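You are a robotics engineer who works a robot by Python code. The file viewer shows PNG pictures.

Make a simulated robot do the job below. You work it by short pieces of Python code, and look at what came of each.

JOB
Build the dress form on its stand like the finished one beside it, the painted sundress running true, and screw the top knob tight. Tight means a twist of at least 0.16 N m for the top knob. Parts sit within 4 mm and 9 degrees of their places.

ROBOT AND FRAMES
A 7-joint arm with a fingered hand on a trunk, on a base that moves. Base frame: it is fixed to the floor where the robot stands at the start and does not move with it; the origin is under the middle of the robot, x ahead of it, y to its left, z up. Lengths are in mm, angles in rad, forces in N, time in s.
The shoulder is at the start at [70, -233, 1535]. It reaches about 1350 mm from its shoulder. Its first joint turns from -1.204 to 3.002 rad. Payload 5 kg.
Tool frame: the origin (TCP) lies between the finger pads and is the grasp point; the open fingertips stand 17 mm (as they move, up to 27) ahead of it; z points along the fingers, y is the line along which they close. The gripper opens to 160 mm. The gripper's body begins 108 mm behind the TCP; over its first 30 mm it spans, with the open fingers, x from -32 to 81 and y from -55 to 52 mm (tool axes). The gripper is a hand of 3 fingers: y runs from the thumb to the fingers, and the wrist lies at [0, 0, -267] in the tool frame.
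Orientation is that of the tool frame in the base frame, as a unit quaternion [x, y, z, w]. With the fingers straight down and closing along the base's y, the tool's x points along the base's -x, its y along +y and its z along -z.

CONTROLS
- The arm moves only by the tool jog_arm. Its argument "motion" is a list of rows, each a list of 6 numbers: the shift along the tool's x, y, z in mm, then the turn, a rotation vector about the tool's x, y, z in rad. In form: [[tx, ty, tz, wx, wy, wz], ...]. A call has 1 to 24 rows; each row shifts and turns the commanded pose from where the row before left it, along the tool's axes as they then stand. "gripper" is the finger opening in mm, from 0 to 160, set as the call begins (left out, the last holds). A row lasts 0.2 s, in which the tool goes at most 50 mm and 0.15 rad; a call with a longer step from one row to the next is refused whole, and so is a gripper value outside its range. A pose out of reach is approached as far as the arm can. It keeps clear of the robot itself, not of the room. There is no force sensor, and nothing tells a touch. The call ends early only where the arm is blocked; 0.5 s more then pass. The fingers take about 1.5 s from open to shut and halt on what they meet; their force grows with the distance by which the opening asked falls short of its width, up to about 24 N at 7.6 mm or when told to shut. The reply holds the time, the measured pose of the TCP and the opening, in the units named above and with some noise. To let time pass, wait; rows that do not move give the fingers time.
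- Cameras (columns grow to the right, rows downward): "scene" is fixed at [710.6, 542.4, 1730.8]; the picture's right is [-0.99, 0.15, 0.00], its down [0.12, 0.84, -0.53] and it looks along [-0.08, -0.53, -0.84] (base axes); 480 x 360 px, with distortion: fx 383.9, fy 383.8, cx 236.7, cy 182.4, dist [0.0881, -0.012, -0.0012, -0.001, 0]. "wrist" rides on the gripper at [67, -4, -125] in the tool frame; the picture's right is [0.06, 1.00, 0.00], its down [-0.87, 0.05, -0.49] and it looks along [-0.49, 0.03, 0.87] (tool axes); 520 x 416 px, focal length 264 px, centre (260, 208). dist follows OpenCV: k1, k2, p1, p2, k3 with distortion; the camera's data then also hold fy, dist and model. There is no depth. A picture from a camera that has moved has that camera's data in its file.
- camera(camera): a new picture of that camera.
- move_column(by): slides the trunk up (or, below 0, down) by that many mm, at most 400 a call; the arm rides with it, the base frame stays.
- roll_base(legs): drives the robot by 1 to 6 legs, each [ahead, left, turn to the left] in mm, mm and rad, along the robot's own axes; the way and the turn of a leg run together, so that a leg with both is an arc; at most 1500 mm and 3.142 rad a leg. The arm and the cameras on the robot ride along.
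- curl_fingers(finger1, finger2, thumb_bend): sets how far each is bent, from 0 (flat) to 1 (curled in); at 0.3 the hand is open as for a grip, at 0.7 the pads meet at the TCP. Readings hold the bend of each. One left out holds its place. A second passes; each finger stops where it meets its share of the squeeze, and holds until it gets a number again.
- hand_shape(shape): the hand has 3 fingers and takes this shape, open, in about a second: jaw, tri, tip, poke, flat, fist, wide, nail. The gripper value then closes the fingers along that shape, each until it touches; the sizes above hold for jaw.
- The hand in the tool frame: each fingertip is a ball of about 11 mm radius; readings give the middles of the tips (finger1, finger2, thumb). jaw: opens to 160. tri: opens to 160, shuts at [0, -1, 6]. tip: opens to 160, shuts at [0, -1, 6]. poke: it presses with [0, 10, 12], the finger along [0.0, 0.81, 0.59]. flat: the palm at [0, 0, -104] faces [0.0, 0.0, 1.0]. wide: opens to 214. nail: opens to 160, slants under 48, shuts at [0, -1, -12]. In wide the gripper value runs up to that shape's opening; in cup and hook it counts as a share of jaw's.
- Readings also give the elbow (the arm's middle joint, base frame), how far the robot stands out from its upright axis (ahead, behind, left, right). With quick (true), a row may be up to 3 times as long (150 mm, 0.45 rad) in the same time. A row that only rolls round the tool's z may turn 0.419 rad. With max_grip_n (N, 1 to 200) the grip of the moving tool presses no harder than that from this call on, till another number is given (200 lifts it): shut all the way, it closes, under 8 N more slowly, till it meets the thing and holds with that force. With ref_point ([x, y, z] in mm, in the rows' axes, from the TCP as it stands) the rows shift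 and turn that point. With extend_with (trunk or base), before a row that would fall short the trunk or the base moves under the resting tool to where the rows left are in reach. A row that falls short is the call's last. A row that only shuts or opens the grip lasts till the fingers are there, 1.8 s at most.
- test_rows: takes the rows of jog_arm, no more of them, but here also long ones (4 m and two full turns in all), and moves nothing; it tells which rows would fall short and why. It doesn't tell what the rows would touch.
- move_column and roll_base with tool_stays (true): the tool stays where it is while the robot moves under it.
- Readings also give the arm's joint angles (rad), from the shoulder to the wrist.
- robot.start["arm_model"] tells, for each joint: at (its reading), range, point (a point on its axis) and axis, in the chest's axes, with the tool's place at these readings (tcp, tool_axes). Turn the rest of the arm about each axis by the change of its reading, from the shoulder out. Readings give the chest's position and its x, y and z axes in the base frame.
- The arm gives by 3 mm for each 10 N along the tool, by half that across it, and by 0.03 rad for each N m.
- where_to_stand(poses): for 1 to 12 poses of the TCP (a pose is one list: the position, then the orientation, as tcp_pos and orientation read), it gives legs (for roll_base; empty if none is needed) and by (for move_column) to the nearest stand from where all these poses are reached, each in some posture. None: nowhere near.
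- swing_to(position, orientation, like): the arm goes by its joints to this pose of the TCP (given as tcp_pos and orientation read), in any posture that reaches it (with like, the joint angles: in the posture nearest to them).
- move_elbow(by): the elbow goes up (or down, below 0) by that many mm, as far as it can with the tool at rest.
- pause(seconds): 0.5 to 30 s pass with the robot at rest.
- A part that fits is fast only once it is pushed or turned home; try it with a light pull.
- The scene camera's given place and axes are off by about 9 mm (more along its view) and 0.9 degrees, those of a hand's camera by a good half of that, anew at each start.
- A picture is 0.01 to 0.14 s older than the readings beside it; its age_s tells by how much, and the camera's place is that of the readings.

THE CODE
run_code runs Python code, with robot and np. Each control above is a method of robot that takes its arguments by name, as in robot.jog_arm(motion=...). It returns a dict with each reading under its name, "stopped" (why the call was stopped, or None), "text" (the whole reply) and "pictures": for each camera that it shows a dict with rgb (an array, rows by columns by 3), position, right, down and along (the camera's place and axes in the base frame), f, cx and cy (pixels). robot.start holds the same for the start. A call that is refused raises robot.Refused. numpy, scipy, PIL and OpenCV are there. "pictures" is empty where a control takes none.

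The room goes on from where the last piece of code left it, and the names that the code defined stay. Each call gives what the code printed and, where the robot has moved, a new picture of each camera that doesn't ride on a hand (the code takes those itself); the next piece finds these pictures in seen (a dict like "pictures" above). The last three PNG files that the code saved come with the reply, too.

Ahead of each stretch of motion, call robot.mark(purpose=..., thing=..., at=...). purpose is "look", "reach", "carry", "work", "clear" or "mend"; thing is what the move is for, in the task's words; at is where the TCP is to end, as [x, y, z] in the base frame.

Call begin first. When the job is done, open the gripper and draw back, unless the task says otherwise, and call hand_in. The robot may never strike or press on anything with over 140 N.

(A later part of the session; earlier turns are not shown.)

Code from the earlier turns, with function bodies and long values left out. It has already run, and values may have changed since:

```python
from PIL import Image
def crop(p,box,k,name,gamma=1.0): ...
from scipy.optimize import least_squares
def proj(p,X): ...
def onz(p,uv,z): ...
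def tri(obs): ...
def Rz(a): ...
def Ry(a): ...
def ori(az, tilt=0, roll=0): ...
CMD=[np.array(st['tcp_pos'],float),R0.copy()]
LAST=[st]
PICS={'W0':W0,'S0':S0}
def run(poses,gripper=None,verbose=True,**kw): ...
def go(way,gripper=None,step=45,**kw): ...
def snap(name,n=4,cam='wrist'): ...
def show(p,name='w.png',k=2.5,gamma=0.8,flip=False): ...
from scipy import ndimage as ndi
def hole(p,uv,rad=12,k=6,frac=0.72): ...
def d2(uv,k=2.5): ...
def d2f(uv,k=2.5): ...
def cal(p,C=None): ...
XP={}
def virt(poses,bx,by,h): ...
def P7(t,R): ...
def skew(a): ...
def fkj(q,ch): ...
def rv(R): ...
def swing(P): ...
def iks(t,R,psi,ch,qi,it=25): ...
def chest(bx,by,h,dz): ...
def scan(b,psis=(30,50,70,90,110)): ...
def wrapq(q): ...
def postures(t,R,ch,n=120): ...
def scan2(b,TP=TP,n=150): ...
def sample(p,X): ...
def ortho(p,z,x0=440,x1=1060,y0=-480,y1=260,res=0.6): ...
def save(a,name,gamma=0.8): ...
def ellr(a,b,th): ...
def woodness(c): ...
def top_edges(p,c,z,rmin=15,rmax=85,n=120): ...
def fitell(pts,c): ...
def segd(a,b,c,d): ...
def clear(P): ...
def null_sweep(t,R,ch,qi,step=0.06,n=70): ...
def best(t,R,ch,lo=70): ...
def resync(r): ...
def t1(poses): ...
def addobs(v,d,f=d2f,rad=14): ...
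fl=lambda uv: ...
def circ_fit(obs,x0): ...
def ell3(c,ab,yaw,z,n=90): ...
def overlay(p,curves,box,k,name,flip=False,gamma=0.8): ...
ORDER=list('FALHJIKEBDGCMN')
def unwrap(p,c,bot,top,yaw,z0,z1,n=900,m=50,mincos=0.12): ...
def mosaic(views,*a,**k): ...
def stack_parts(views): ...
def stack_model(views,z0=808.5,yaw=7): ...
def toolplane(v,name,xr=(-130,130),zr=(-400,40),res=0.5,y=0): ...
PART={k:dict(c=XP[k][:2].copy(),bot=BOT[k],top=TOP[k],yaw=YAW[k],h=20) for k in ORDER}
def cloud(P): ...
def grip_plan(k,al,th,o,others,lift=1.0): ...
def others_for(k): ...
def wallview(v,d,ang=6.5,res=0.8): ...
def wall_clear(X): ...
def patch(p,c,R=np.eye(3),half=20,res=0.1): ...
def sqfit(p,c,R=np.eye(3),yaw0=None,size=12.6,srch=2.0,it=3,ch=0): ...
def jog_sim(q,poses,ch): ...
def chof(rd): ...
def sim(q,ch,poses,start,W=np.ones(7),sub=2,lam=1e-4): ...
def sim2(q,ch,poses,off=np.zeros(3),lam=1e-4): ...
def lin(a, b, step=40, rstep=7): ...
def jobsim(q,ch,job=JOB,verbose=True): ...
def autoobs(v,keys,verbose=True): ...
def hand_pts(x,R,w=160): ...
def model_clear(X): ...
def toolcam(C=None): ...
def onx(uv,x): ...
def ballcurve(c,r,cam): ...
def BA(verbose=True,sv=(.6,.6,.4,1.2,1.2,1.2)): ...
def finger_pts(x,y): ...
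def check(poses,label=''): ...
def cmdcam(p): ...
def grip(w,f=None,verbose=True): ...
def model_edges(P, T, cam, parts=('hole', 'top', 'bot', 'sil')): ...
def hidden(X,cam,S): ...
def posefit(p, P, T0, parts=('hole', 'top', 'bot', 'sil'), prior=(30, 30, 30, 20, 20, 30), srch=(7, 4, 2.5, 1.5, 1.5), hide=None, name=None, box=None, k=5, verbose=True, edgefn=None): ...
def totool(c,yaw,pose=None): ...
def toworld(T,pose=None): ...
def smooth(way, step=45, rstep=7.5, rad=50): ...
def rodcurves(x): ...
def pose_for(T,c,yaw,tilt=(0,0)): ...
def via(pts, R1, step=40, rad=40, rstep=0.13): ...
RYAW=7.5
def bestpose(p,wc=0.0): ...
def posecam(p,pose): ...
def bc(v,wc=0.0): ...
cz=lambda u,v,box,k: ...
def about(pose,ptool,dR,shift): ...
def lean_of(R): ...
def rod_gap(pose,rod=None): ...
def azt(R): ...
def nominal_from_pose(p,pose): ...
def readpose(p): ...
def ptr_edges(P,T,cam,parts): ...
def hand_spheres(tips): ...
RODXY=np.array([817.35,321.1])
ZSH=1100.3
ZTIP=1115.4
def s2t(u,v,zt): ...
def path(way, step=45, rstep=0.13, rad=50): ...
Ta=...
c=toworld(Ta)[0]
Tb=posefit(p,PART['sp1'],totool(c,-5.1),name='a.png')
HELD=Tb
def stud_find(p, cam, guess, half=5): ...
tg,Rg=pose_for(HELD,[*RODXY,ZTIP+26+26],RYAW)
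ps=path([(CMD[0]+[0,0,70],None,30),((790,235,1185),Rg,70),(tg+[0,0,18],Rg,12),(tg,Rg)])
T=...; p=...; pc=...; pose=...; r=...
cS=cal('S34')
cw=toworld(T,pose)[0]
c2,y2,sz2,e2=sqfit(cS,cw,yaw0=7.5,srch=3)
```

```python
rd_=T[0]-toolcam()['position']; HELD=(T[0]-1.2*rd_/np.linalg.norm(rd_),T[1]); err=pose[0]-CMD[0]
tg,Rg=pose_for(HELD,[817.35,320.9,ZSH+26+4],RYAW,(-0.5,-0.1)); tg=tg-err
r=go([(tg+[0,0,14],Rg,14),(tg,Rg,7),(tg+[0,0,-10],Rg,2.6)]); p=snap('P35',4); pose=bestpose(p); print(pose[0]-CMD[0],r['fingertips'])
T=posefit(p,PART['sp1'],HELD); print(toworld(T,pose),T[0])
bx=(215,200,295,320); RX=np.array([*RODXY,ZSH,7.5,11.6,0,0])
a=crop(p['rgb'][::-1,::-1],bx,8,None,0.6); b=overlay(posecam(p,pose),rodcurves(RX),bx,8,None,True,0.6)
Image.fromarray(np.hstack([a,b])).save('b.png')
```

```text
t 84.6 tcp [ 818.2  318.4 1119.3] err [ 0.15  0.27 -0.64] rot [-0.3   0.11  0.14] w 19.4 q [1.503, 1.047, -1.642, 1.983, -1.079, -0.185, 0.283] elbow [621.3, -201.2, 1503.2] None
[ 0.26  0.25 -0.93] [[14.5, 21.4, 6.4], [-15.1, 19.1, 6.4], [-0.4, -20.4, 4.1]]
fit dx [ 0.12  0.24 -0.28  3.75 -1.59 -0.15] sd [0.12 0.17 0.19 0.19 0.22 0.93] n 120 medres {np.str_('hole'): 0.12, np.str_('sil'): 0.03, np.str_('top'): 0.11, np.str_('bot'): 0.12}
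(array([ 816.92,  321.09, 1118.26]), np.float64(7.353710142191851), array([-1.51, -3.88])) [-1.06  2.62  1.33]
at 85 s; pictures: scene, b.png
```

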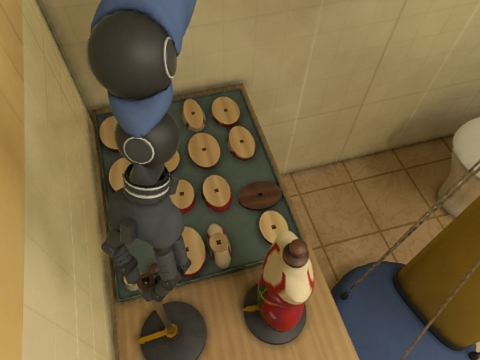

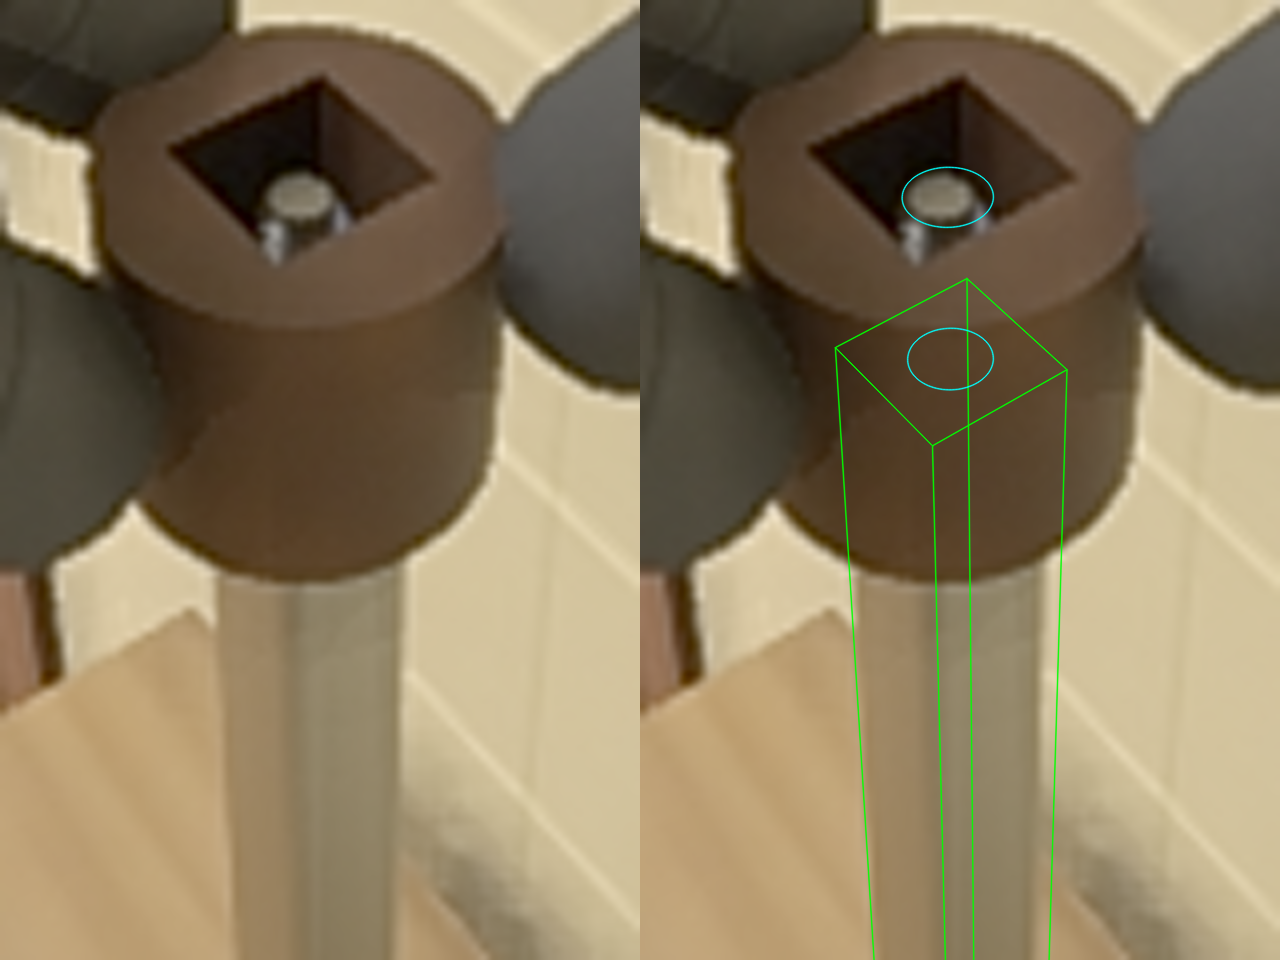

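```python
ctr=HELD[0]+HELD[1]@np.array([0,0,-10]); h0=CMD[0]+CMD[1]@ctr; dl=26.6-lean_of(CMD[1]); print(dl,h0)
def guide(ctr,xy,zb,dl=0,step=25,first=(6,14,26,42),nrot=5,drift=(0.5,0.9)):
    h0=CMD[0]+CMD[1]@ctr; zs=[h0[2]-d for d in first if h0[2]-d>zb+14]; z0=zs[-1] if zs else h0[2]
    if z0>zb+10:
        n=int(np.ceil((z0-zb-10)/step)); zs+=list(np.linspace(z0,zb+10,n+1)[1:])
    zs+=[z for z in(zb+4,zb) if z<h0[2]]; ps=[]
    for i,z in enumerate(zs):
        R=CMD[1]@Ry(-dl*min(1,(i+1)/nrot)); f=(h0[2]-z)/360; a=min(1,(i+1)/2)
        ps.append((np.r_[h0[:2]*(1-a)+np.array(xy)*a+f*np.array(drift),z]-R@ctr,R))
    return ps
ps=guide(ctr,h0[:2]+[0.2,0.9],792.5,dl); print(rod_gap(ps[6]))
if check(ps):
    r=run(ps); p=snap('P36',4); pose=bestpose(p); print(pose[0]-CMD[0],r['fingertips']); show(p,'a.png',flip=True)
```

```text
3.5886375176888095 [ 816.67  320.6  1109.48]
[ 4.8 12.4]
 n 17 err 0.0 arm clear [159.  78.  57.] hand-model 118 swing 100..108 marg [1.48 1.33 0.78 0.53 0.42 1.69 2.73] qend [ 1.1   0.93 -1.78  1.67 -0.51 -0.31 -0.07]
    every row is in reach
t 88.4 tcp [817.6 319.  803.2] err [-0.73 -0.28  0.35] rot [-0.15  0.18  0.24] w 18.9 q [1.094, 0.927, -1.775, 1.663, -0.517, -0.305, -0.08] elbow [614.0, -163.6, 1354.9] None
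[-0.12 -0.8  -0.44] [[14.4, 19.1, 6.7], [-15.1, 19.1, 6.4], [0.3, -20.3, 4.6]]
at 88 s; pictures: scene, a.png
```

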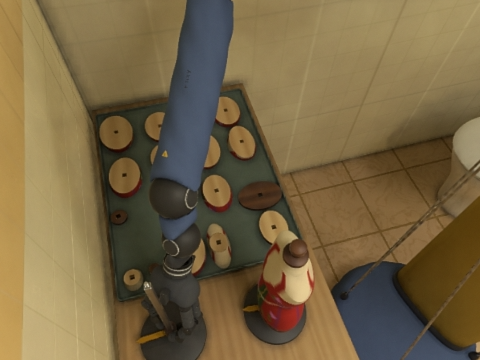

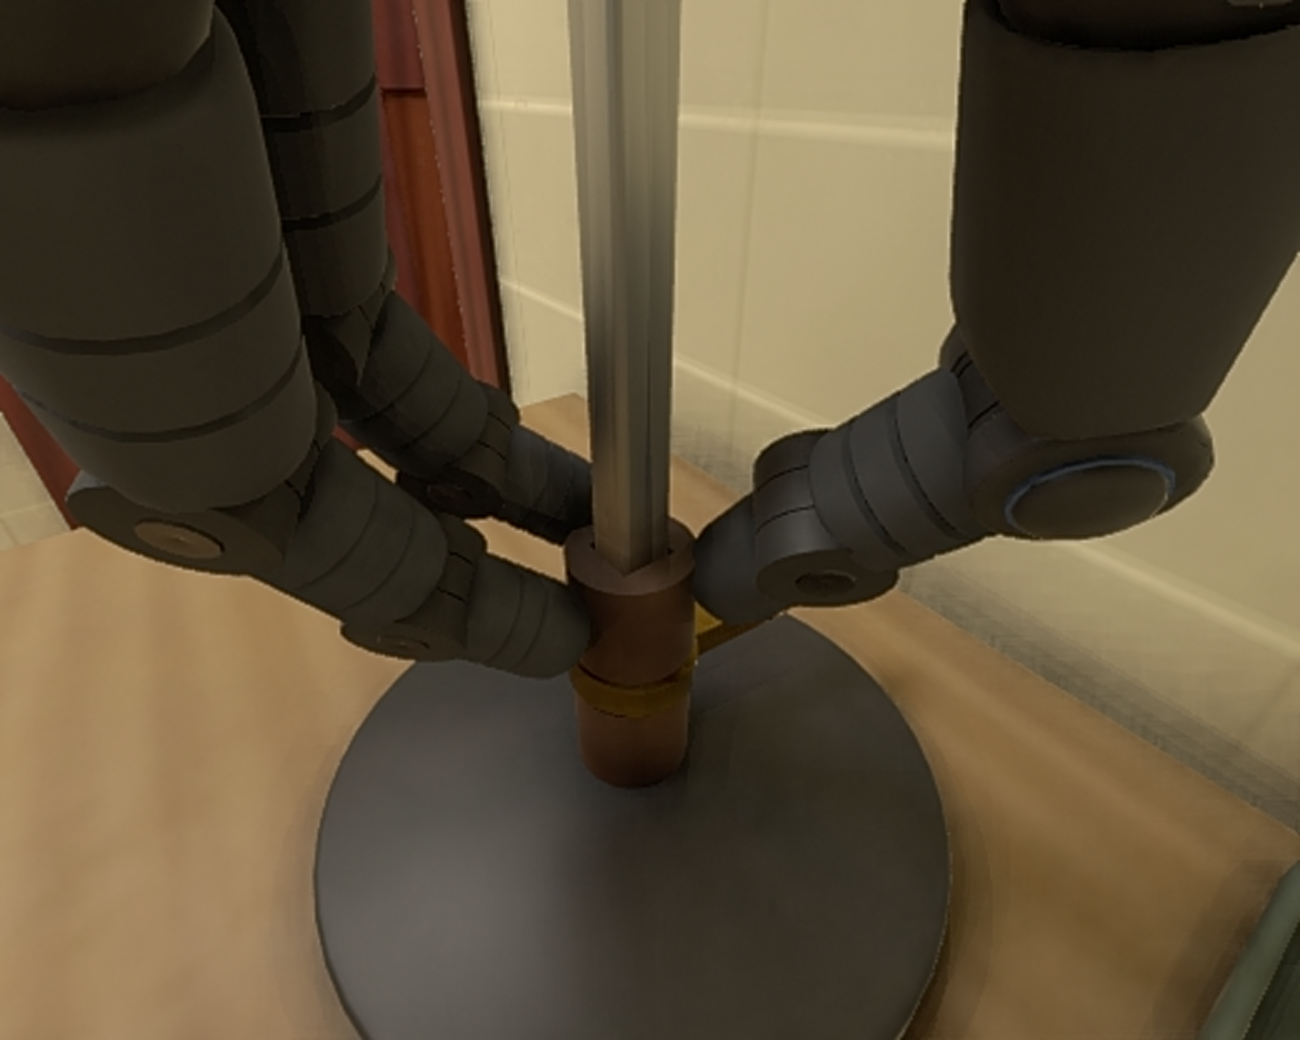

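```python
def outline_fit(views,k,z,ab,yaw,c0=None,srch=4,chan=None):
    # top outline from several views, in the plane z
    c0=XP[k][:2] if c0 is None else c0; x=np.array([*c0,*ab,yaw]); th=np.linspace(0,2*np.pi,120,endpoint=False); rr=np.arange(-srch,srch+.01,.2)
    for it in range(2):
        E=[]
        for p in views:
            P=ell3(x[:2],x[2:4],x[4],z,121)[:-1]; N=np.c_[np.cos(th)/x[3],np.sin(th)/x[2],0*th]@Rz(x[4]).T; N/=np.linalg.norm(N,axis=1,keepdims=True)
            Q=P[:,None]+rr[None,:,None]*N[:,None]; C=np.sqrt(sample(p,Q)*255); g=np.linalg.norm(ndi.gaussian_filter1d(C,3,axis=1,order=1),axis=-1); j=g.argmax(1)
            ok=(C.sum(-1).min(1)>0)&(j>2)&(j<len(rr)-3); E.append(Q[np.arange(120),j][ok,:2])
        E=np.vstack(E)
        def f(x): d=(E-x[:2])@Rz(x[4])[:2,:2]; return np.hypot(*d.T)-ellr(x[3],x[2],np.arctan2(d[:,1],d[:,0]))
        s=least_squares(f,x,loss='cauchy',f_scale=.4); x=s.x
    return x,np.median(np.abs(s.fun))
for vs in(['P2'],['P3'],['S0'],['P2','P3','P32']): print(vs,outline_fit([cal(v) for v in vs],'plate',733.7,(68,47),97),XP['plate'])
PART['plate'].update(yaw=97.3)
SEQ=['plate']+ORDER+['cap','knob']; ot=others_for('plate')
for al in range(-90,91,15):
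    g=grip_plan('plate',al,0,0,ot,lift=4); g2=grip_plan('plate',al+180,0,0,ot,lift=4); print(al,'w %.0f'%g['w'],'ang',g['ang'].round(),'clear',g['cl'].round(),'flipped',g2['cl'].round(),'dy',g['dy'])
```

```text
['P2'] (array([530.77, -37.89,  67.76,  47.9 ,  97.07]), np.float64(0.11608613567354098)) [531.41 -35.78 733.21]
['P3'] (array([532.24, -35.71,  67.59,  47.95,  96.19]), np.float64(0.0542234921625635)) [531.41 -35.78 733.21]
['S0'] (array([531.39, -35.43,  70.14,  47.64,  98.63]), np.float64(0.7182278202587327)) [531.41 -35.78 733.21]
['P2', 'P3', 'P32'] (array([530.62, -35.86,  69.42,  48.1 ,  96.  ]), np.float64(0.5790532848174053)) [531.41 -35.78 733.21]
-90 w 131 ang [32. 38. 28.] clear [ 7. -0. 72.] flipped [84. 59.  1.] dy 3.0
-75 w 131 ang [39. 32. 28.] clear [21.  2. 87.] flipped [98. 76. 10.] dy -3.5
-60 w 126 ang [39. 27. 32.] clear [39. 14. 98.] flipped [98. 91. 27.] dy -8.5
-45 w 116 ang [39. 27. 33.] clear [21. 31. 95.] flipped [ 80. 100.  35.] dy -9.5
-30 w 105 ang [35. 27. 34.] clear [ 3. 32. 82.] flipped [67. 92. 18.] dy -8.5
-15 w 96 ang [32. 28. 30.] clear [-7. 16. 72.] flipped [61. 78.  5.] dy -5.5
0 w 92 ang [29. 29. 27.] clear [-6.  4. 67.] flipped [61. 68. -3.] dy -1.5
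15 w 92 ang [28. 29. 27.] clear [ 3. -5. 61.] flipped [47. 62. -3.] dy 1.5
30 w 96 ang [28. 34. 29.] clear [15. -8. 47.] flipped [33. 60.  4.] dy 5.0
45 w 106 ang [28. 37. 32.] clear [31.  1. 31.] flipped [19. 42. 17.] dy 8.0
60 w 116 ang [28. 38. 32.] clear [49. 19. 17.] flipped [ 6. 23. 33.] dy 9.5
75 w 126 ang [28. 41. 31.] clear [67. 39.  5.] flipped [ 1.  7. 52.] dy 8.0
90 w 131 ang [30. 36. 29.] clear [84. 59.  1.] flipped [ 7. -0. 72.] dy 3.0
at 88 s; pictures: none, as the robot has not moved
```

```python
PART['plate'].update(top=(67.7,47.9),bot=(67.7,47.9),yaw=96.8)
res=[]
for al in list(range(-80,-20,6))+list(range(140,175,6))+list(range(42,70,6)):
    for o in(-12,-8,-4,0,4,8,12):
        g=grip_plan('plate',al,0,o,ot,lift=4)
        if g['cl'].min()>=7: res.append((g['ang'].max(),al,o,g['w'],g['ang'].round(),g['cl'].round(),g['dy']))
for x in sorted(res,key=lambda x:x[0])[:12]: print(x[1:])
```

```text
(158, -4, np.float64(100.5), array([33., 28., 29.]), array([65., 87.,  7.]), np.float64(-5.0))
(152, -8, np.float64(102.5), array([33., 28., 33.]), array([72., 96.,  9.]), np.float64(-4.5))
(-26, -12, np.float64(99.5), array([31., 28., 33.]), array([10., 40., 72.]), np.float64(-2.5))
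(158, 0, np.float64(101.0), array([33., 28., 30.]), array([63., 84., 11.]), np.float64(-6.5))
(152, -4, np.float64(103.5), array([33., 28., 33.]), array([69., 93., 13.]), np.float64(-6.0))
(48, 12, np.float64(104.5), array([28., 32., 33.]), array([46., 16., 40.]), np.float64(3.5))
(170, 12, np.float64(96.5), array([34., 28., 27.]), array([58., 68., 10.]), np.float64(-8.0))
(-38, -8, np.float64(108.5), array([33., 28., 34.]), array([20., 31., 82.]), np.float64(-5.0))
(42, 12, np.float64(101.0), array([28., 33., 34.]), array([39., 10., 46.]), np.float64(3.0))
(140, -8, np.float64(109.5), array([33., 28., 35.]), array([82., 99., 21.]), np.float64(-5.0))
(164, 4, np.float64(99.0), array([35., 28., 30.]), array([59., 76.,  9.]), np.float64(-6.5))
(54, 4, np.float64(112.0), array([27., 35., 33.]), array([45., 15., 25.]), np.float64(7.0))
at 88 s; pictures: none, as the robot has not moved
```

```python
g=grip_plan('plate',-35,0,-8,ot,lift=4); print(g)
def back(d,up):
    v=CMD[1][:2,0]/np.linalg.norm(CMD[1][:2,0]); return CMD[0]+np.r_[v*d,up]
ps=path([(back(75,35),None,35),((660,80,870),ori(5,8),80),(g['t']+[0,0,75],g['R'],25),(g['t']+[0,0,32],g['R'])])
if check(ps):
    robot.mark(purpose='clear',thing='spacer',at=list(map(float,back(75,35))))
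    r=grip(118,200)
    robot.mark(purpose='reach',thing='hem plate',at=list(map(float,g['t'])))
    r=run(ps); p=snap('P37',4); show(p,'a.png',flip=True); print(bestpose(p)[0]-CMD[0],r['fingertips'])
    c,y,sz,e=sqfit(cmdcam(p),np.r_[XP['plate'][:2],733.7],yaw0=7,srch=3.5); print(c-XP['plate'],y,sz,e)
    Ta=posefit(p,PART['plate'],totool(c,96.8),parts=('hole','top'),name='b.png'); print(toworld(Ta))
```

```text
{'t': array([539.54, -38.12, 744.7 ]), 'R': array([[-0.82,  0.57,  0.  ],
       [ 0.57,  0.82,  0.  ],
       [ 0.  ,  0.  , -1.  ]]), 'w': np.float64(106.5), 'ang': array([34.18, 28.  , 35.95]), 'cl': array([16.22, 34.73, 79.74]), 'dy': np.float64(-5.0), 'yc': np.float64(2.75)}
 n 17 err 0.0 arm clear [112.  80.  78.] hand-model 70 swing 108..131 marg [1.86 1.16 0.72 0.42 0.49 1.47 1.53] qend [ 0.91  1.37 -1.85  2.02 -0.73 -0.47  1.45]
    every row is in reach
grip t 90.3 w 117.1 tips [[15.0, 69.0, 6.8], [-14.6, 69.9, 6.6], [0.0, -70.5, 5.4]] bend [0.41, 0.4, 0.41] err [ 0.17 -0.48 -0.45] None
t 94.2 tcp [538.3 -40.3 777.7] err [-1.24 -2.18  1.  ] rot [-0.07  0.14 -0.17] w 117.1 q [0.867, 1.361, -1.808, 2.009, -0.737, -0.483, 1.454] elbow [463.0, -347.6, 1427.0] None
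[-0.83 -2.42  0.48] [[14.5, 69.4, 5.8], [-14.6, 69.9, 6.6], [0.0, -70.5, 5.4]]
[0.1  2.45 0.49] 6.969561780101124 12.506646745605936 0.04860913927734385
fit dx [-0.03 -0.02 -0.07 -0.45 -0.26  0.14] sd [0.04 0.05 0.11 0.15 0.25 0.13] n 180 medres {np.str_('hole'): 0.04, np.str_('top'): 0.11}
(array([531.53, -33.35, 733.63]), np.float64(96.94308087611576), array([-0.41, -0.32]))
at 94 s; pictures: scene, a.png, b.png
```

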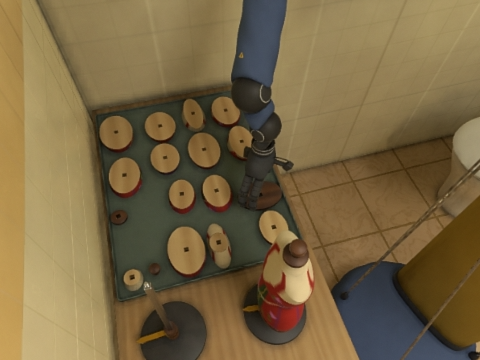

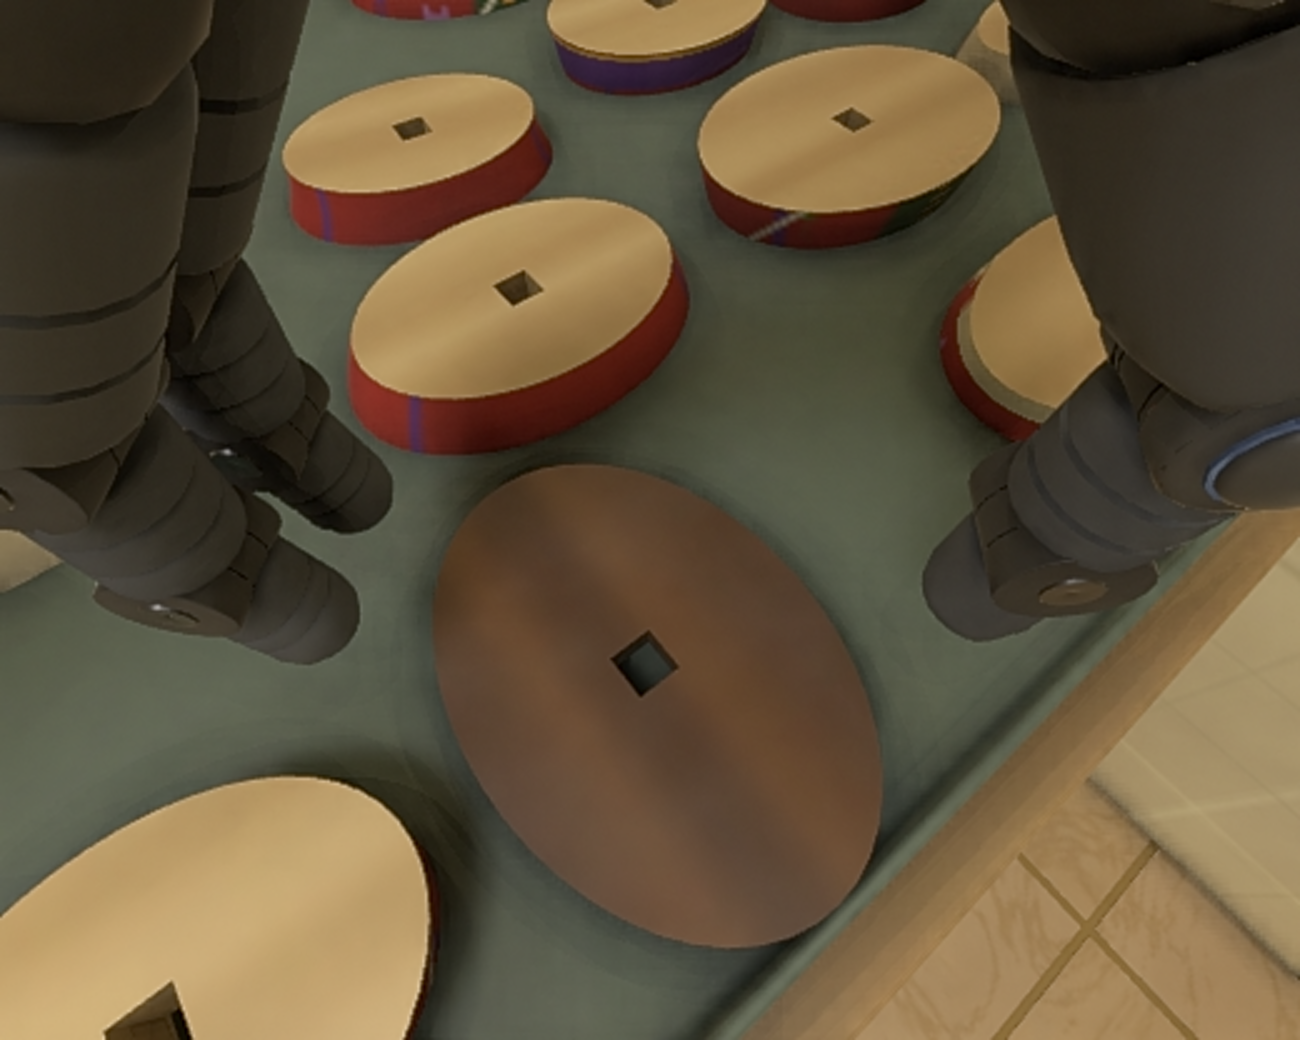

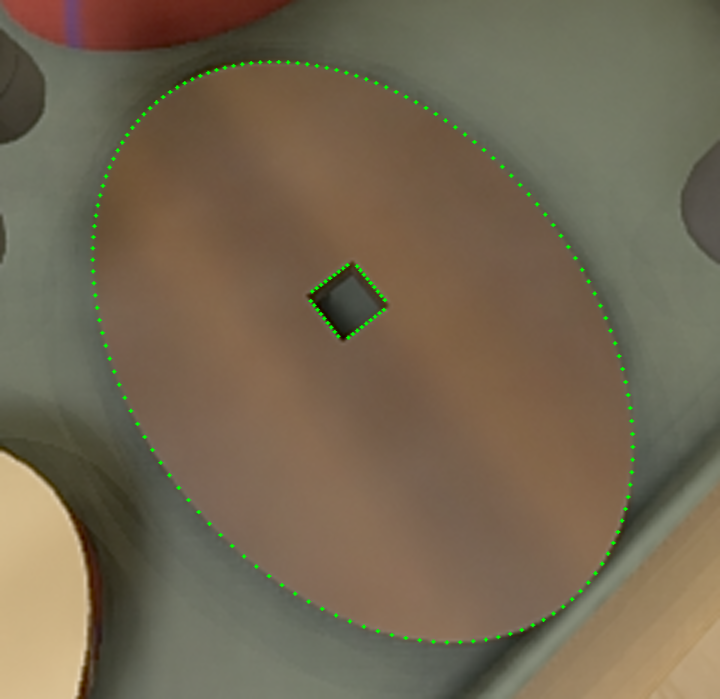

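```python
c,yw,_=toworld(Ta); PART['plate']['c']=c[:2]; PART['plate']['yaw']=yw
g=grip_plan('plate',-35,0,-8,ot,lift=4.5); tg=g['t']+[0,0,c[2]-733.7]
r=go([(tg+[0,0,10],None,22),(tg,None,6)]); p=snap('P38a',2); print(r['fingertips'])
Ta=posefit(p,PART['plate'],totool(c,yw),parts=('hole','top')); print(toworld(Ta),Ta[0],'tip above mat',Ta[0][2]+10-6.3)
r=grip(0,15); p=snap('P38',3)
Tb=posefit(p,PART['plate'],Ta,parts=('hole','top'),name='a.png'); print(toworld(Tb),Tb[0])
```

```text
t 95.0 tcp [539.5 -38.  745.7] err [-0.16 -2.31  0.57] rot [-0.22  0.07  0.09] w 117.1 q [0.876, 1.318, -1.866, 1.957, -0.675, -0.48, 1.436] elbow [474.6, -337.2, 1414.0] None
[[14.5, 69.4, 5.8], [-14.6, 69.9, 6.6], [0.0, -70.5, 5.4]]
fit dx [ 0.29  0.13 -0.18 -0.42 -0.25  0.01] sd [0.04 0.04 0.07 0.1  0.17 0.11] n 180 medres {np.str_('hole'): 0.04, np.str_('top'): 0.09}
(array([531.36, -33.09, 733.46]), np.float64(96.95809869046593), array([-0.38, -0.3 ])) [ 8.29 -2.63 11.68] tip above mat 15.377691364378304
grip t 96.5 w 97.6 tips [[15.3, 55.6, 5.5], [-14.9, 61.4, 6.8], [0.3, -62.2, 4.6]] bend [0.47, 0.45, 0.45] err [-0.76 -2.61  1.57] None
fit dx [-0.86  0.52 -0.7   0.07  0.02 -0.51] sd [0.04 0.04 0.08 0.11 0.18 0.12] n 163 medres {np.str_('hole'): 0.04, np.str_('top'): 0.11}
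(array([530.95, -34.  , 732.75]), np.float64(96.4451186360322), array([-0.32, -0.27])) [ 8.1  -3.61 12.38]
at 97 s; pictures: scene, a.png
```

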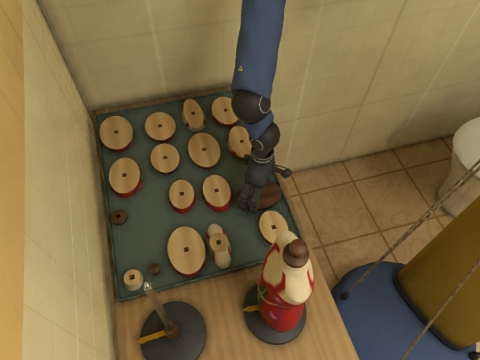

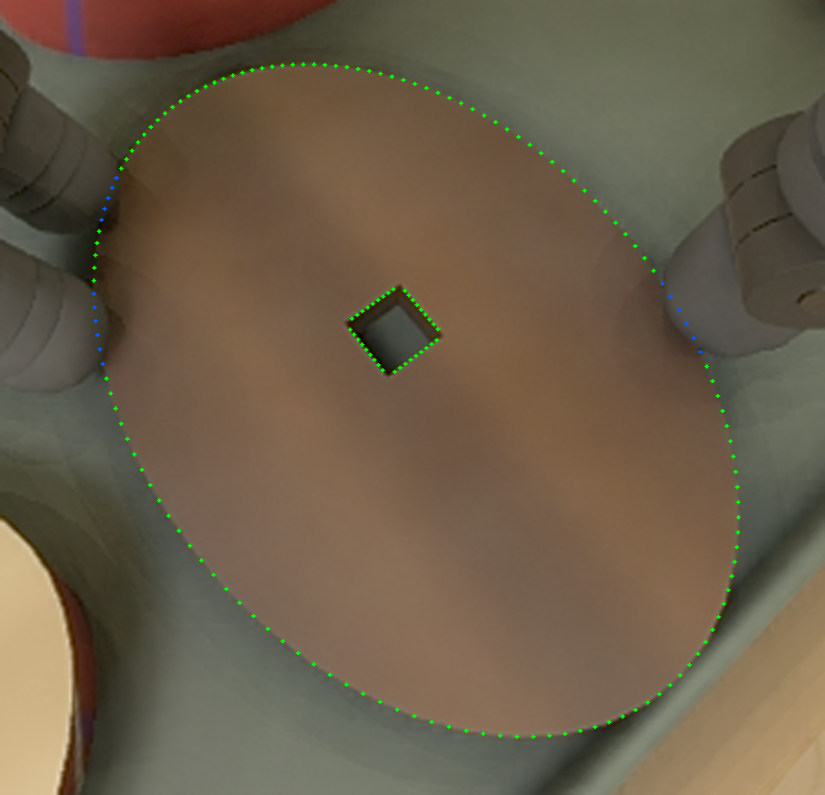

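```python
robot.mark(purpose='carry',thing='hem plate',at=[822,328,1020])
r=go([(CMD[0]+[0,0,10],None,5),(CMD[0]+[0,0,24],None,8)]); p=snap('P39',3); print(r['fingertips'])
T=posefit(p,PART['plate'],Tb,parts=('hole','top'),name='a.png'); print(toworld(T),T[0])
```

```text
t 97.8 tcp [538.8 -37.9 770. ] err [-0.86 -2.21  0.87] rot [-0.22  0.07 -0.02] w 65.4 q [0.894, 1.347, -1.847, 2.0, -0.721, -0.483, 1.456] elbow [467.9, -344.0, 1425.8] None
[[14.4, 39.6, 5.8], [-14.8, 44.6, 5.7], [0.1, -44.8, 4.4]]
fit dx [ -4.83  -2.48   0.85  12.4   -6.09 -17.46] sd [0.16 0.08 0.39 0.27 0.81 0.72] n 68 medres {np.str_('hole'): 0.45, np.str_('top'): 0.29}
(array([533.96, -38.53, 757.6 ]), np.float64(78.44649859530249), array([11.67, -6.76])) [ 3.05 -5.59 11.53]
at 99 s; pictures: scene, a.png
```

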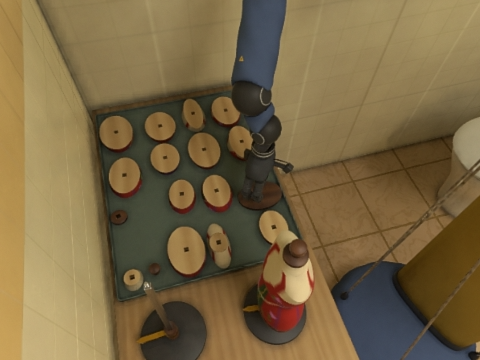

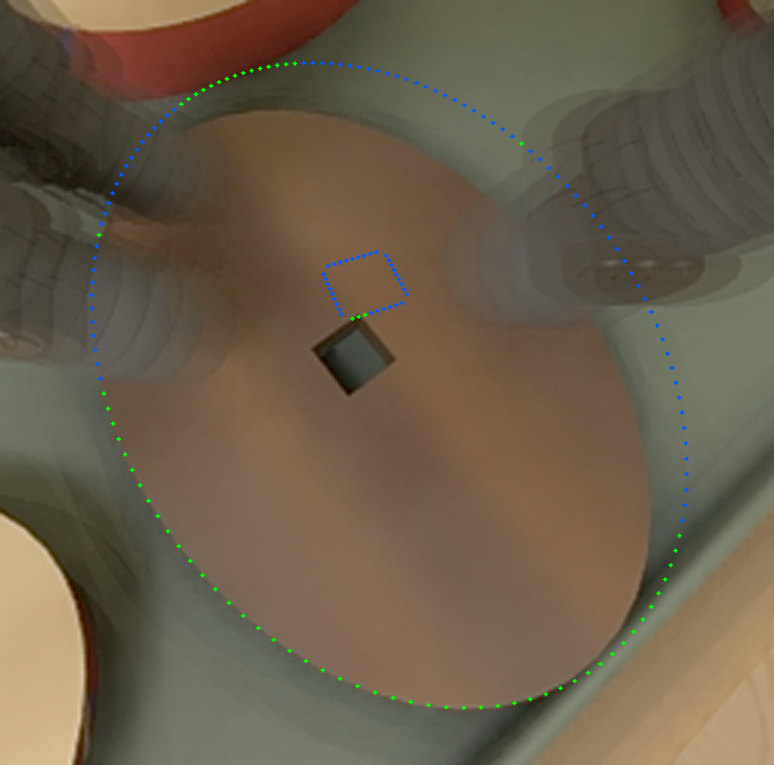

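```python
robot.mark(purpose='mend',thing='hem plate',at=list(map(float,tg)))
r=grip(116,200); p=snap('P40',3)
Ta=posefit(p,PART['plate'],totool([531,-34,733.4],96.5),parts=('hole','top'),name='a.png'); print(toworld(Ta),Ta[0])
c,yw,_=toworld(Ta); PART['plate']['c']=c[:2]; PART['plate']['yaw']=yw
g=grip_plan('plate',-35,0,-8,ot,lift=1.3); tg=g['t']+[0,0,c[2]-733.7]
r=go([(tg+[0,0,6],None,12),(tg,None,3)]); p=snap('P41',2); print(r['fingertips'])
Ta=posefit(p,PART['plate'],totool(c,yw),parts=('hole','top')); print(toworld(Ta),Ta[0],'tip above mat',Ta[0][2]+10-6.3)
crop(p['rgb'][::-1,::-1],(30,150,500,300),3,'b.png',0.55);
```

```text
grip t 100.9 w 114.5 tips [[14.7, 67.8, 6.1], [-14.1, 67.9, 6.8], [0.8, -68.4, 4.5]] bend [0.41, 0.41, 0.42] err [-1.36 -2.31  1.27] None
fit dx [-0.41 -0.33 -0.77 -0.36 -0.17 -0.28] sd [0.04 0.05 0.1  0.14 0.22 0.12] n 180 medres {np.str_('hole'): 0.04, np.str_('top'): 0.09}
(array([531.38, -34.37, 732.63]), np.float64(96.22019614991979), array([-0.34, -0.21])) [ 7.54 -3.67 36.5 ]
t 102.1 tcp [540.7 -37.6 742.9] err [ 1.19 -0.89  1.97] rot [-0.11  0.03 -0.02] w 114.8 q [0.857, 1.316, -1.85, 1.95, -0.67, -0.48, 1.429] elbow [473.0, -335.9, 1410.9] None
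[[14.7, 67.8, 6.1], [-14.1, 67.9, 6.8], [0.8, -68.4, 4.5]]
fit dx [ 0.09  0.51 -0.11 -0.31 -0.27  0.04] sd [0.03 0.04 0.07 0.1  0.16 0.1 ] n 180 medres {np.str_('hole'): 0.03, np.str_('top'): 0.1}
(array([530.86, -34.34, 732.52]), np.float64(96.26192059855484), array([-0.28, -0.3 ])) [ 8.44 -3.02  8.41] tip above mat 12.110432310236963
at 102 s; pictures: scene, a.png, b.png
```

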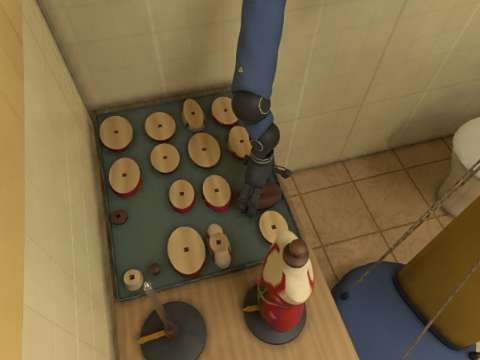

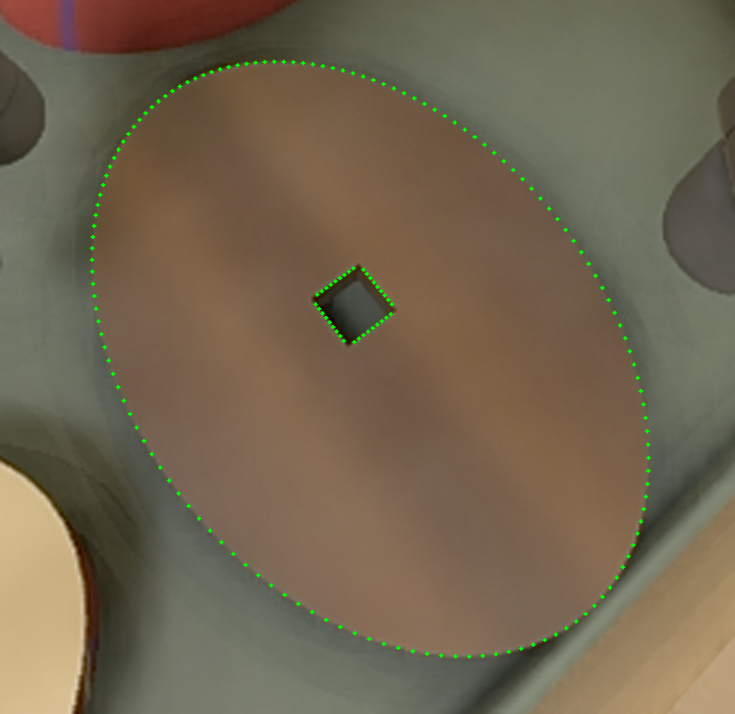

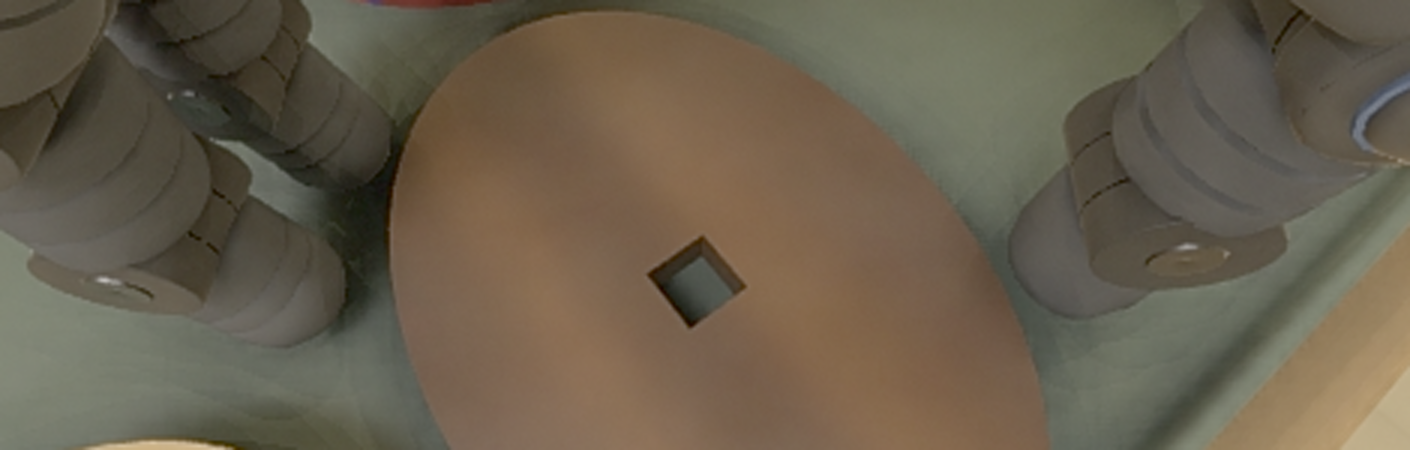

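```python
r=run([(CMD[0]+[0,0,-0.6],CMD[1])])
r=grip(0,15); p=snap('P42',3)
Tb=posefit(p,PART['plate'],Ta,parts=('hole','top')); print(toworld(Tb),Tb[0])
robot.mark(purpose='carry',thing='hem plate',at=[822,328,1020])
r=go([(CMD[0]+[0,0,10],None,5),(CMD[0]+[0,0,24],None,8)]); p=snap('P43',3); print(r['fingertips'])
T=posefit(p,PART['plate'],Tb,parts=('hole','top'),name='a.png'); print(toworld(T),T[0])
```

```text
t 102.4 tcp [540.8 -37.9 742.9] err [ 1.29 -1.19  2.57] rot [-0.11  0.03 -0.02] w 114.9 q [0.857, 1.316, -1.85, 1.95, -0.67, -0.48, 1.428] elbow [473.4, -336.8, 1410.4] None
grip t 103.5 w 105.7 tips [[15.1, 60.4, 6.1], [-15.0, 64.1, 6.1], [-0.4, -67.4, 5.0]] bend [0.45, 0.43, 0.43] err [ 1.59 -1.29  2.37] None
fit dx [-2.26  0.47  0.13  0.05  0.08 -2.17] sd [0.04 0.04 0.07 0.1  0.17 0.11] n 176 medres {np.str_('hole'): 0.04, np.str_('top'): 0.11}
(array([530.63, -36.64, 732.03]), np.float64(94.09324833453128), array([-0.23, -0.22])) [ 7.31 -5.03  8.3 ]
t 105.4 tcp [538.7 -38.3 766.5] err [-0.81 -1.59  2.17] rot [-0.07  0.14 -0.02] w 63.5 q [0.873, 1.346, -1.831, 1.993, -0.714, -0.483, 1.449] elbow [464.6, -344.4, 1422.5] None
[[14.4, 38.4, 5.9], [-15.1, 45.7, 5.7], [0.4, -44.0, 4.7]]
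fit dx [ 2.39 -4.04  2.78 12.03 26.74 -1.4 ] sd [0.35 0.09 0.32 0.5  0.75 0.68] n 76 medres {np.str_('hole'): 1.05, np.str_('top'): 0.2}
(array([534.48, -33.97, 758.84]), np.float64(95.54097647679923), array([ 9.78, 26.03])) [ 5.69 -0.65  5.49]
at 107 s; pictures: scene, a.png
```

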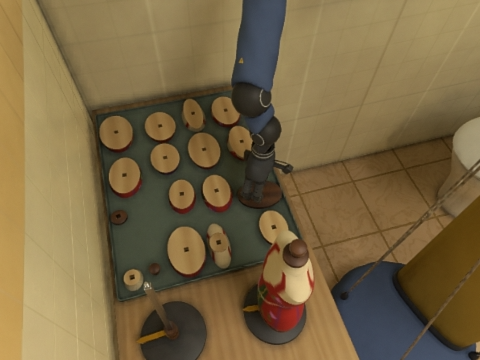

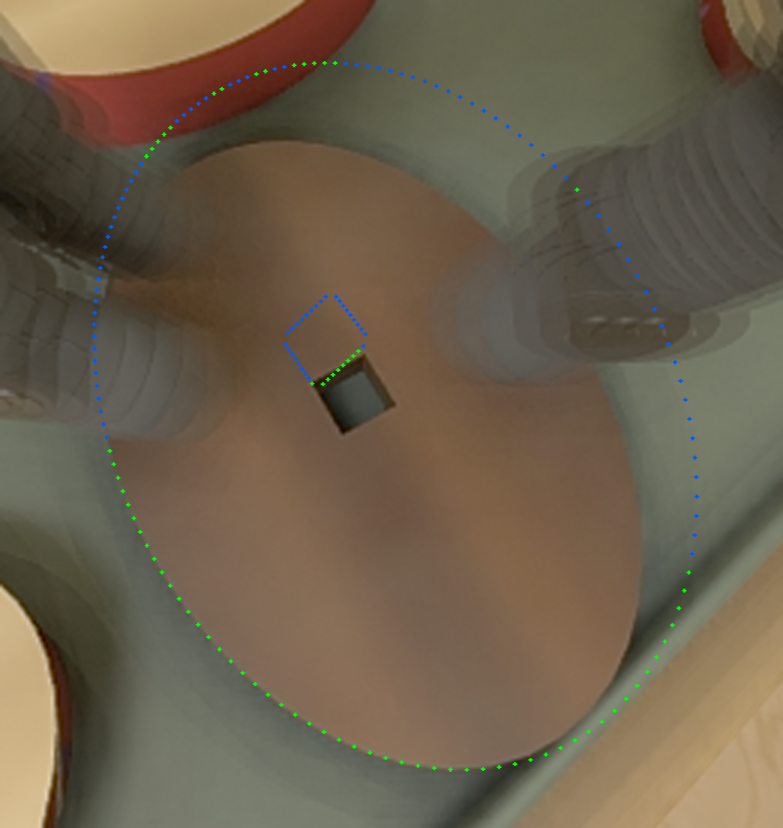

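```python
import inspect
print(LAST[0]['text'])
p=snap('P44',6); s=snap('S44',6,'scene')
show(p,'w.png',2.2,flip=True); show(s,'s.png',2.5)
print(PART.keys()); print(PART.get('plate'))
```

```text
time_s: 105.4
tcp_pos: [538.7, -38.3, 766.5]
orientation: [0.301, 0.954, -0.001, -0.001]
width: 63.5
shape: jaw
bend: [0.56, 0.52, 0.54]
fingertips: [[14.4, 38.4, 5.9], [-15.1, 45.7, 5.7], [0.4, -44.0, 4.7]]
joint angles: [0.873, 1.346, -1.831, 1.993, -0.714, -0.483, 1.449]
elbow: [464.6, -344.4, 1422.5]
joints allow a turn about the tool's z of: [1.571, -4.538]
trunk travel left (down, up): [-925.0, 15.0]
robot x, y, heading: [1.5, 300.0, 0.39]
stands out: [459.0, 280.0, 280.0, 868.0]
chest position: [7.7, 293.6, 1533.2]
chest axes: [[0.9257, 0.3782, -0.002], [-0.3781, 0.9257, 0.0058], [0.004, -0.0047, 1.0]]
dict_keys(['F', 'A', 'L', 'H', 'J', 'I', 'K', 'E', 'B', 'D', 'G', 'C', 'M', 'N', 'plate', 'sp1', 'sp2', 'cap', 'knob', 'ptr'])
{'c': array([531.38, -34.37]), 'bot': (67.7, 47.9), 'top': (67.7, 47.9), 'yaw': np.float64(96.22019614991979), 'h': 10}
at 108 s; pictures: w.png, s.png
```

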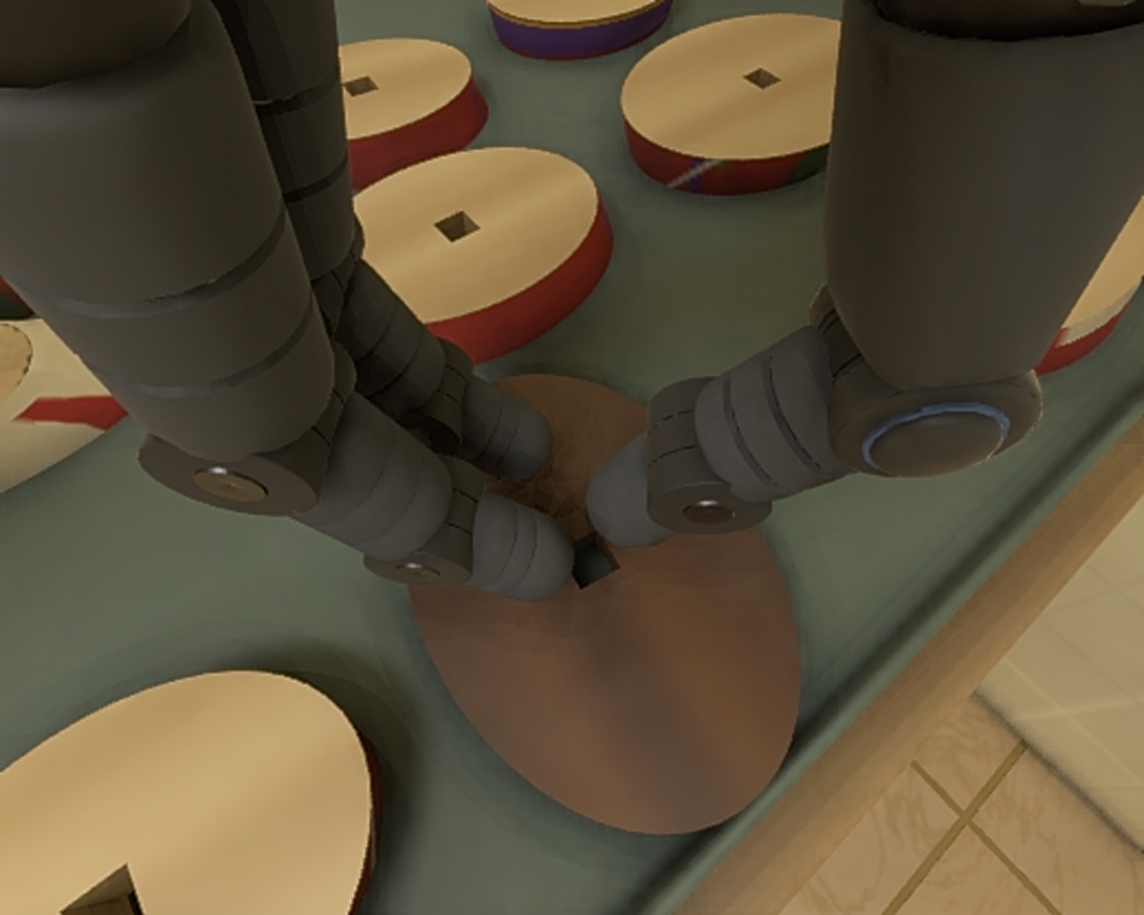

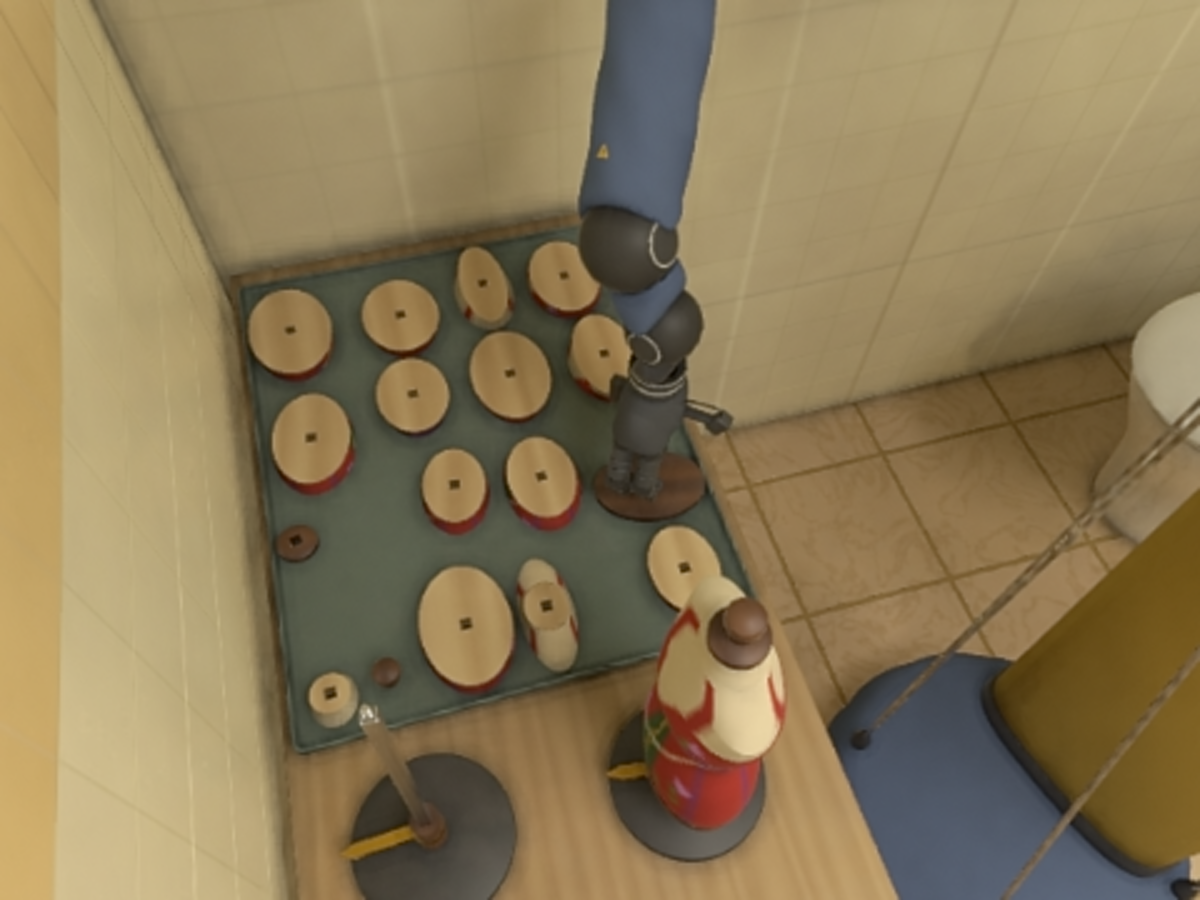

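```python
r=robot.camera(camera='wrist'); print(r['text'][:900]); 
```

```text
taken
at 108 s; pictures: none, as the robot has not moved
```

```python
p['read']['fingertips']=[[15,11,6],[-15,11,6],[0,-12,5]]
T0=totool([531,-36.6,732.4],90)
T=posefit(p,PART['plate'],T0,parts=('top',),srch=(12,7,4,2.5,1.5,1.5),prior=(30,30,1,0.5,0.5,30),name='f.png')
print(toworld(T)); print(toworld(T,bestpose(p)))
print(PART['K'],PART['J'],PART['G'])
for k in ['P40','P41','P42','P43']:
    if k in PICS: print(k,PICS[k]['cmd'][0],PICS[k]['read']['fingertips'],PICS[k]['read']['width'],PICS[k]['read']['bend'],PICS[k]['read']['tcp_pos'])
print(list(PICS.keys()))
```

```text
fit dx [-2.13 -0.05  0.33 -0.42 -0.14 -1.72] sd [0.1  0.15 0.32 0.5  0.53 0.4 ] n 91 medres {np.str_('top'): 0.09}
(array([531.05, -38.73, 732.73]), np.float64(88.2839669830715), array([-0.42, -0.14]))
(array([531.04, -40.55, 734.06]), np.float64(88.26977710301219), array([-0.34, -0.05]))
{'c': array([515.09,  81.24]), 'bot': (51.5, 37.2), 'top': (53.6, 40), 'yaw': 6.5, 'h': 20} {'c': array([660.61, -64.61]), 'bot': (66.4, 46.4), 'top': (57.8, 40.9), 'yaw': 7.0, 'h': 20} {'c': array([ 553.93, -240.56]), 'bot': (64.9, 47.3), 'top': (68.5, 40.3), 'yaw': 6.8, 'h': 20}
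P40 [539.66 -35.69 769.13] [[14.7, 67.8, 6.1], [-14.1, 67.9, 6.8], [0.8, -68.4, 4.5]] 114.5 [0.41, 0.41, 0.42] [538.3, -38.0, 770.4]
P41 [539.51 -36.71 740.93] [[14.7, 67.8, 6.1], [-14.1, 67.9, 6.8], [0.8, -68.4, 4.5]] 114.8 [0.41, 0.41, 0.42] [540.7, -37.6, 742.9]
P42 [539.51 -36.71 740.33] [[15.1, 60.4, 6.1], [-15.0, 64.1, 6.1], [-0.4, -67.4, 5.0]] 105.7 [0.45, 0.43, 0.43] [541.1, -38.0, 742.7]
P43 [539.51 -36.71 764.33] [[14.4, 38.4, 5.9], [-15.1, 45.7, 5.7], [0.4, -44.0, 4.7]] 63.5 [0.56, 0.52, 0.54] [538.7, -38.3, 766.5]
['W0', 'S0', 'P1', 'S1', 'P2', 'S2', 'P3', 'S3', 'P4', 'S4', 'P5', 'P6', 'S6', 'P7', 'P8', 'S8', 'P9', 'P10a', 'P10', 'P11', 'P12a', 'P12', 'P13', 'P14', 'P15', 'P16', 'S16', 'P17', 'P18', 'P19', 'S19', 'P20', 'P21', 'S21', 'P22', 'P23', 'P24', 'P25', 'P26', 'P27', 'S27', 'P28', 'S28', 'P29', 'S29', 'P30', 'S30', 'P31', 'P32', 'P33', 'P34', 'S34', 'P35', 'P36', 'P37', 'P38a', 'P38', 'P39', 'P40', 'P41', 'P42', 'P43', 'P44', 'S44']
at 108 s; pictures: f.png
```

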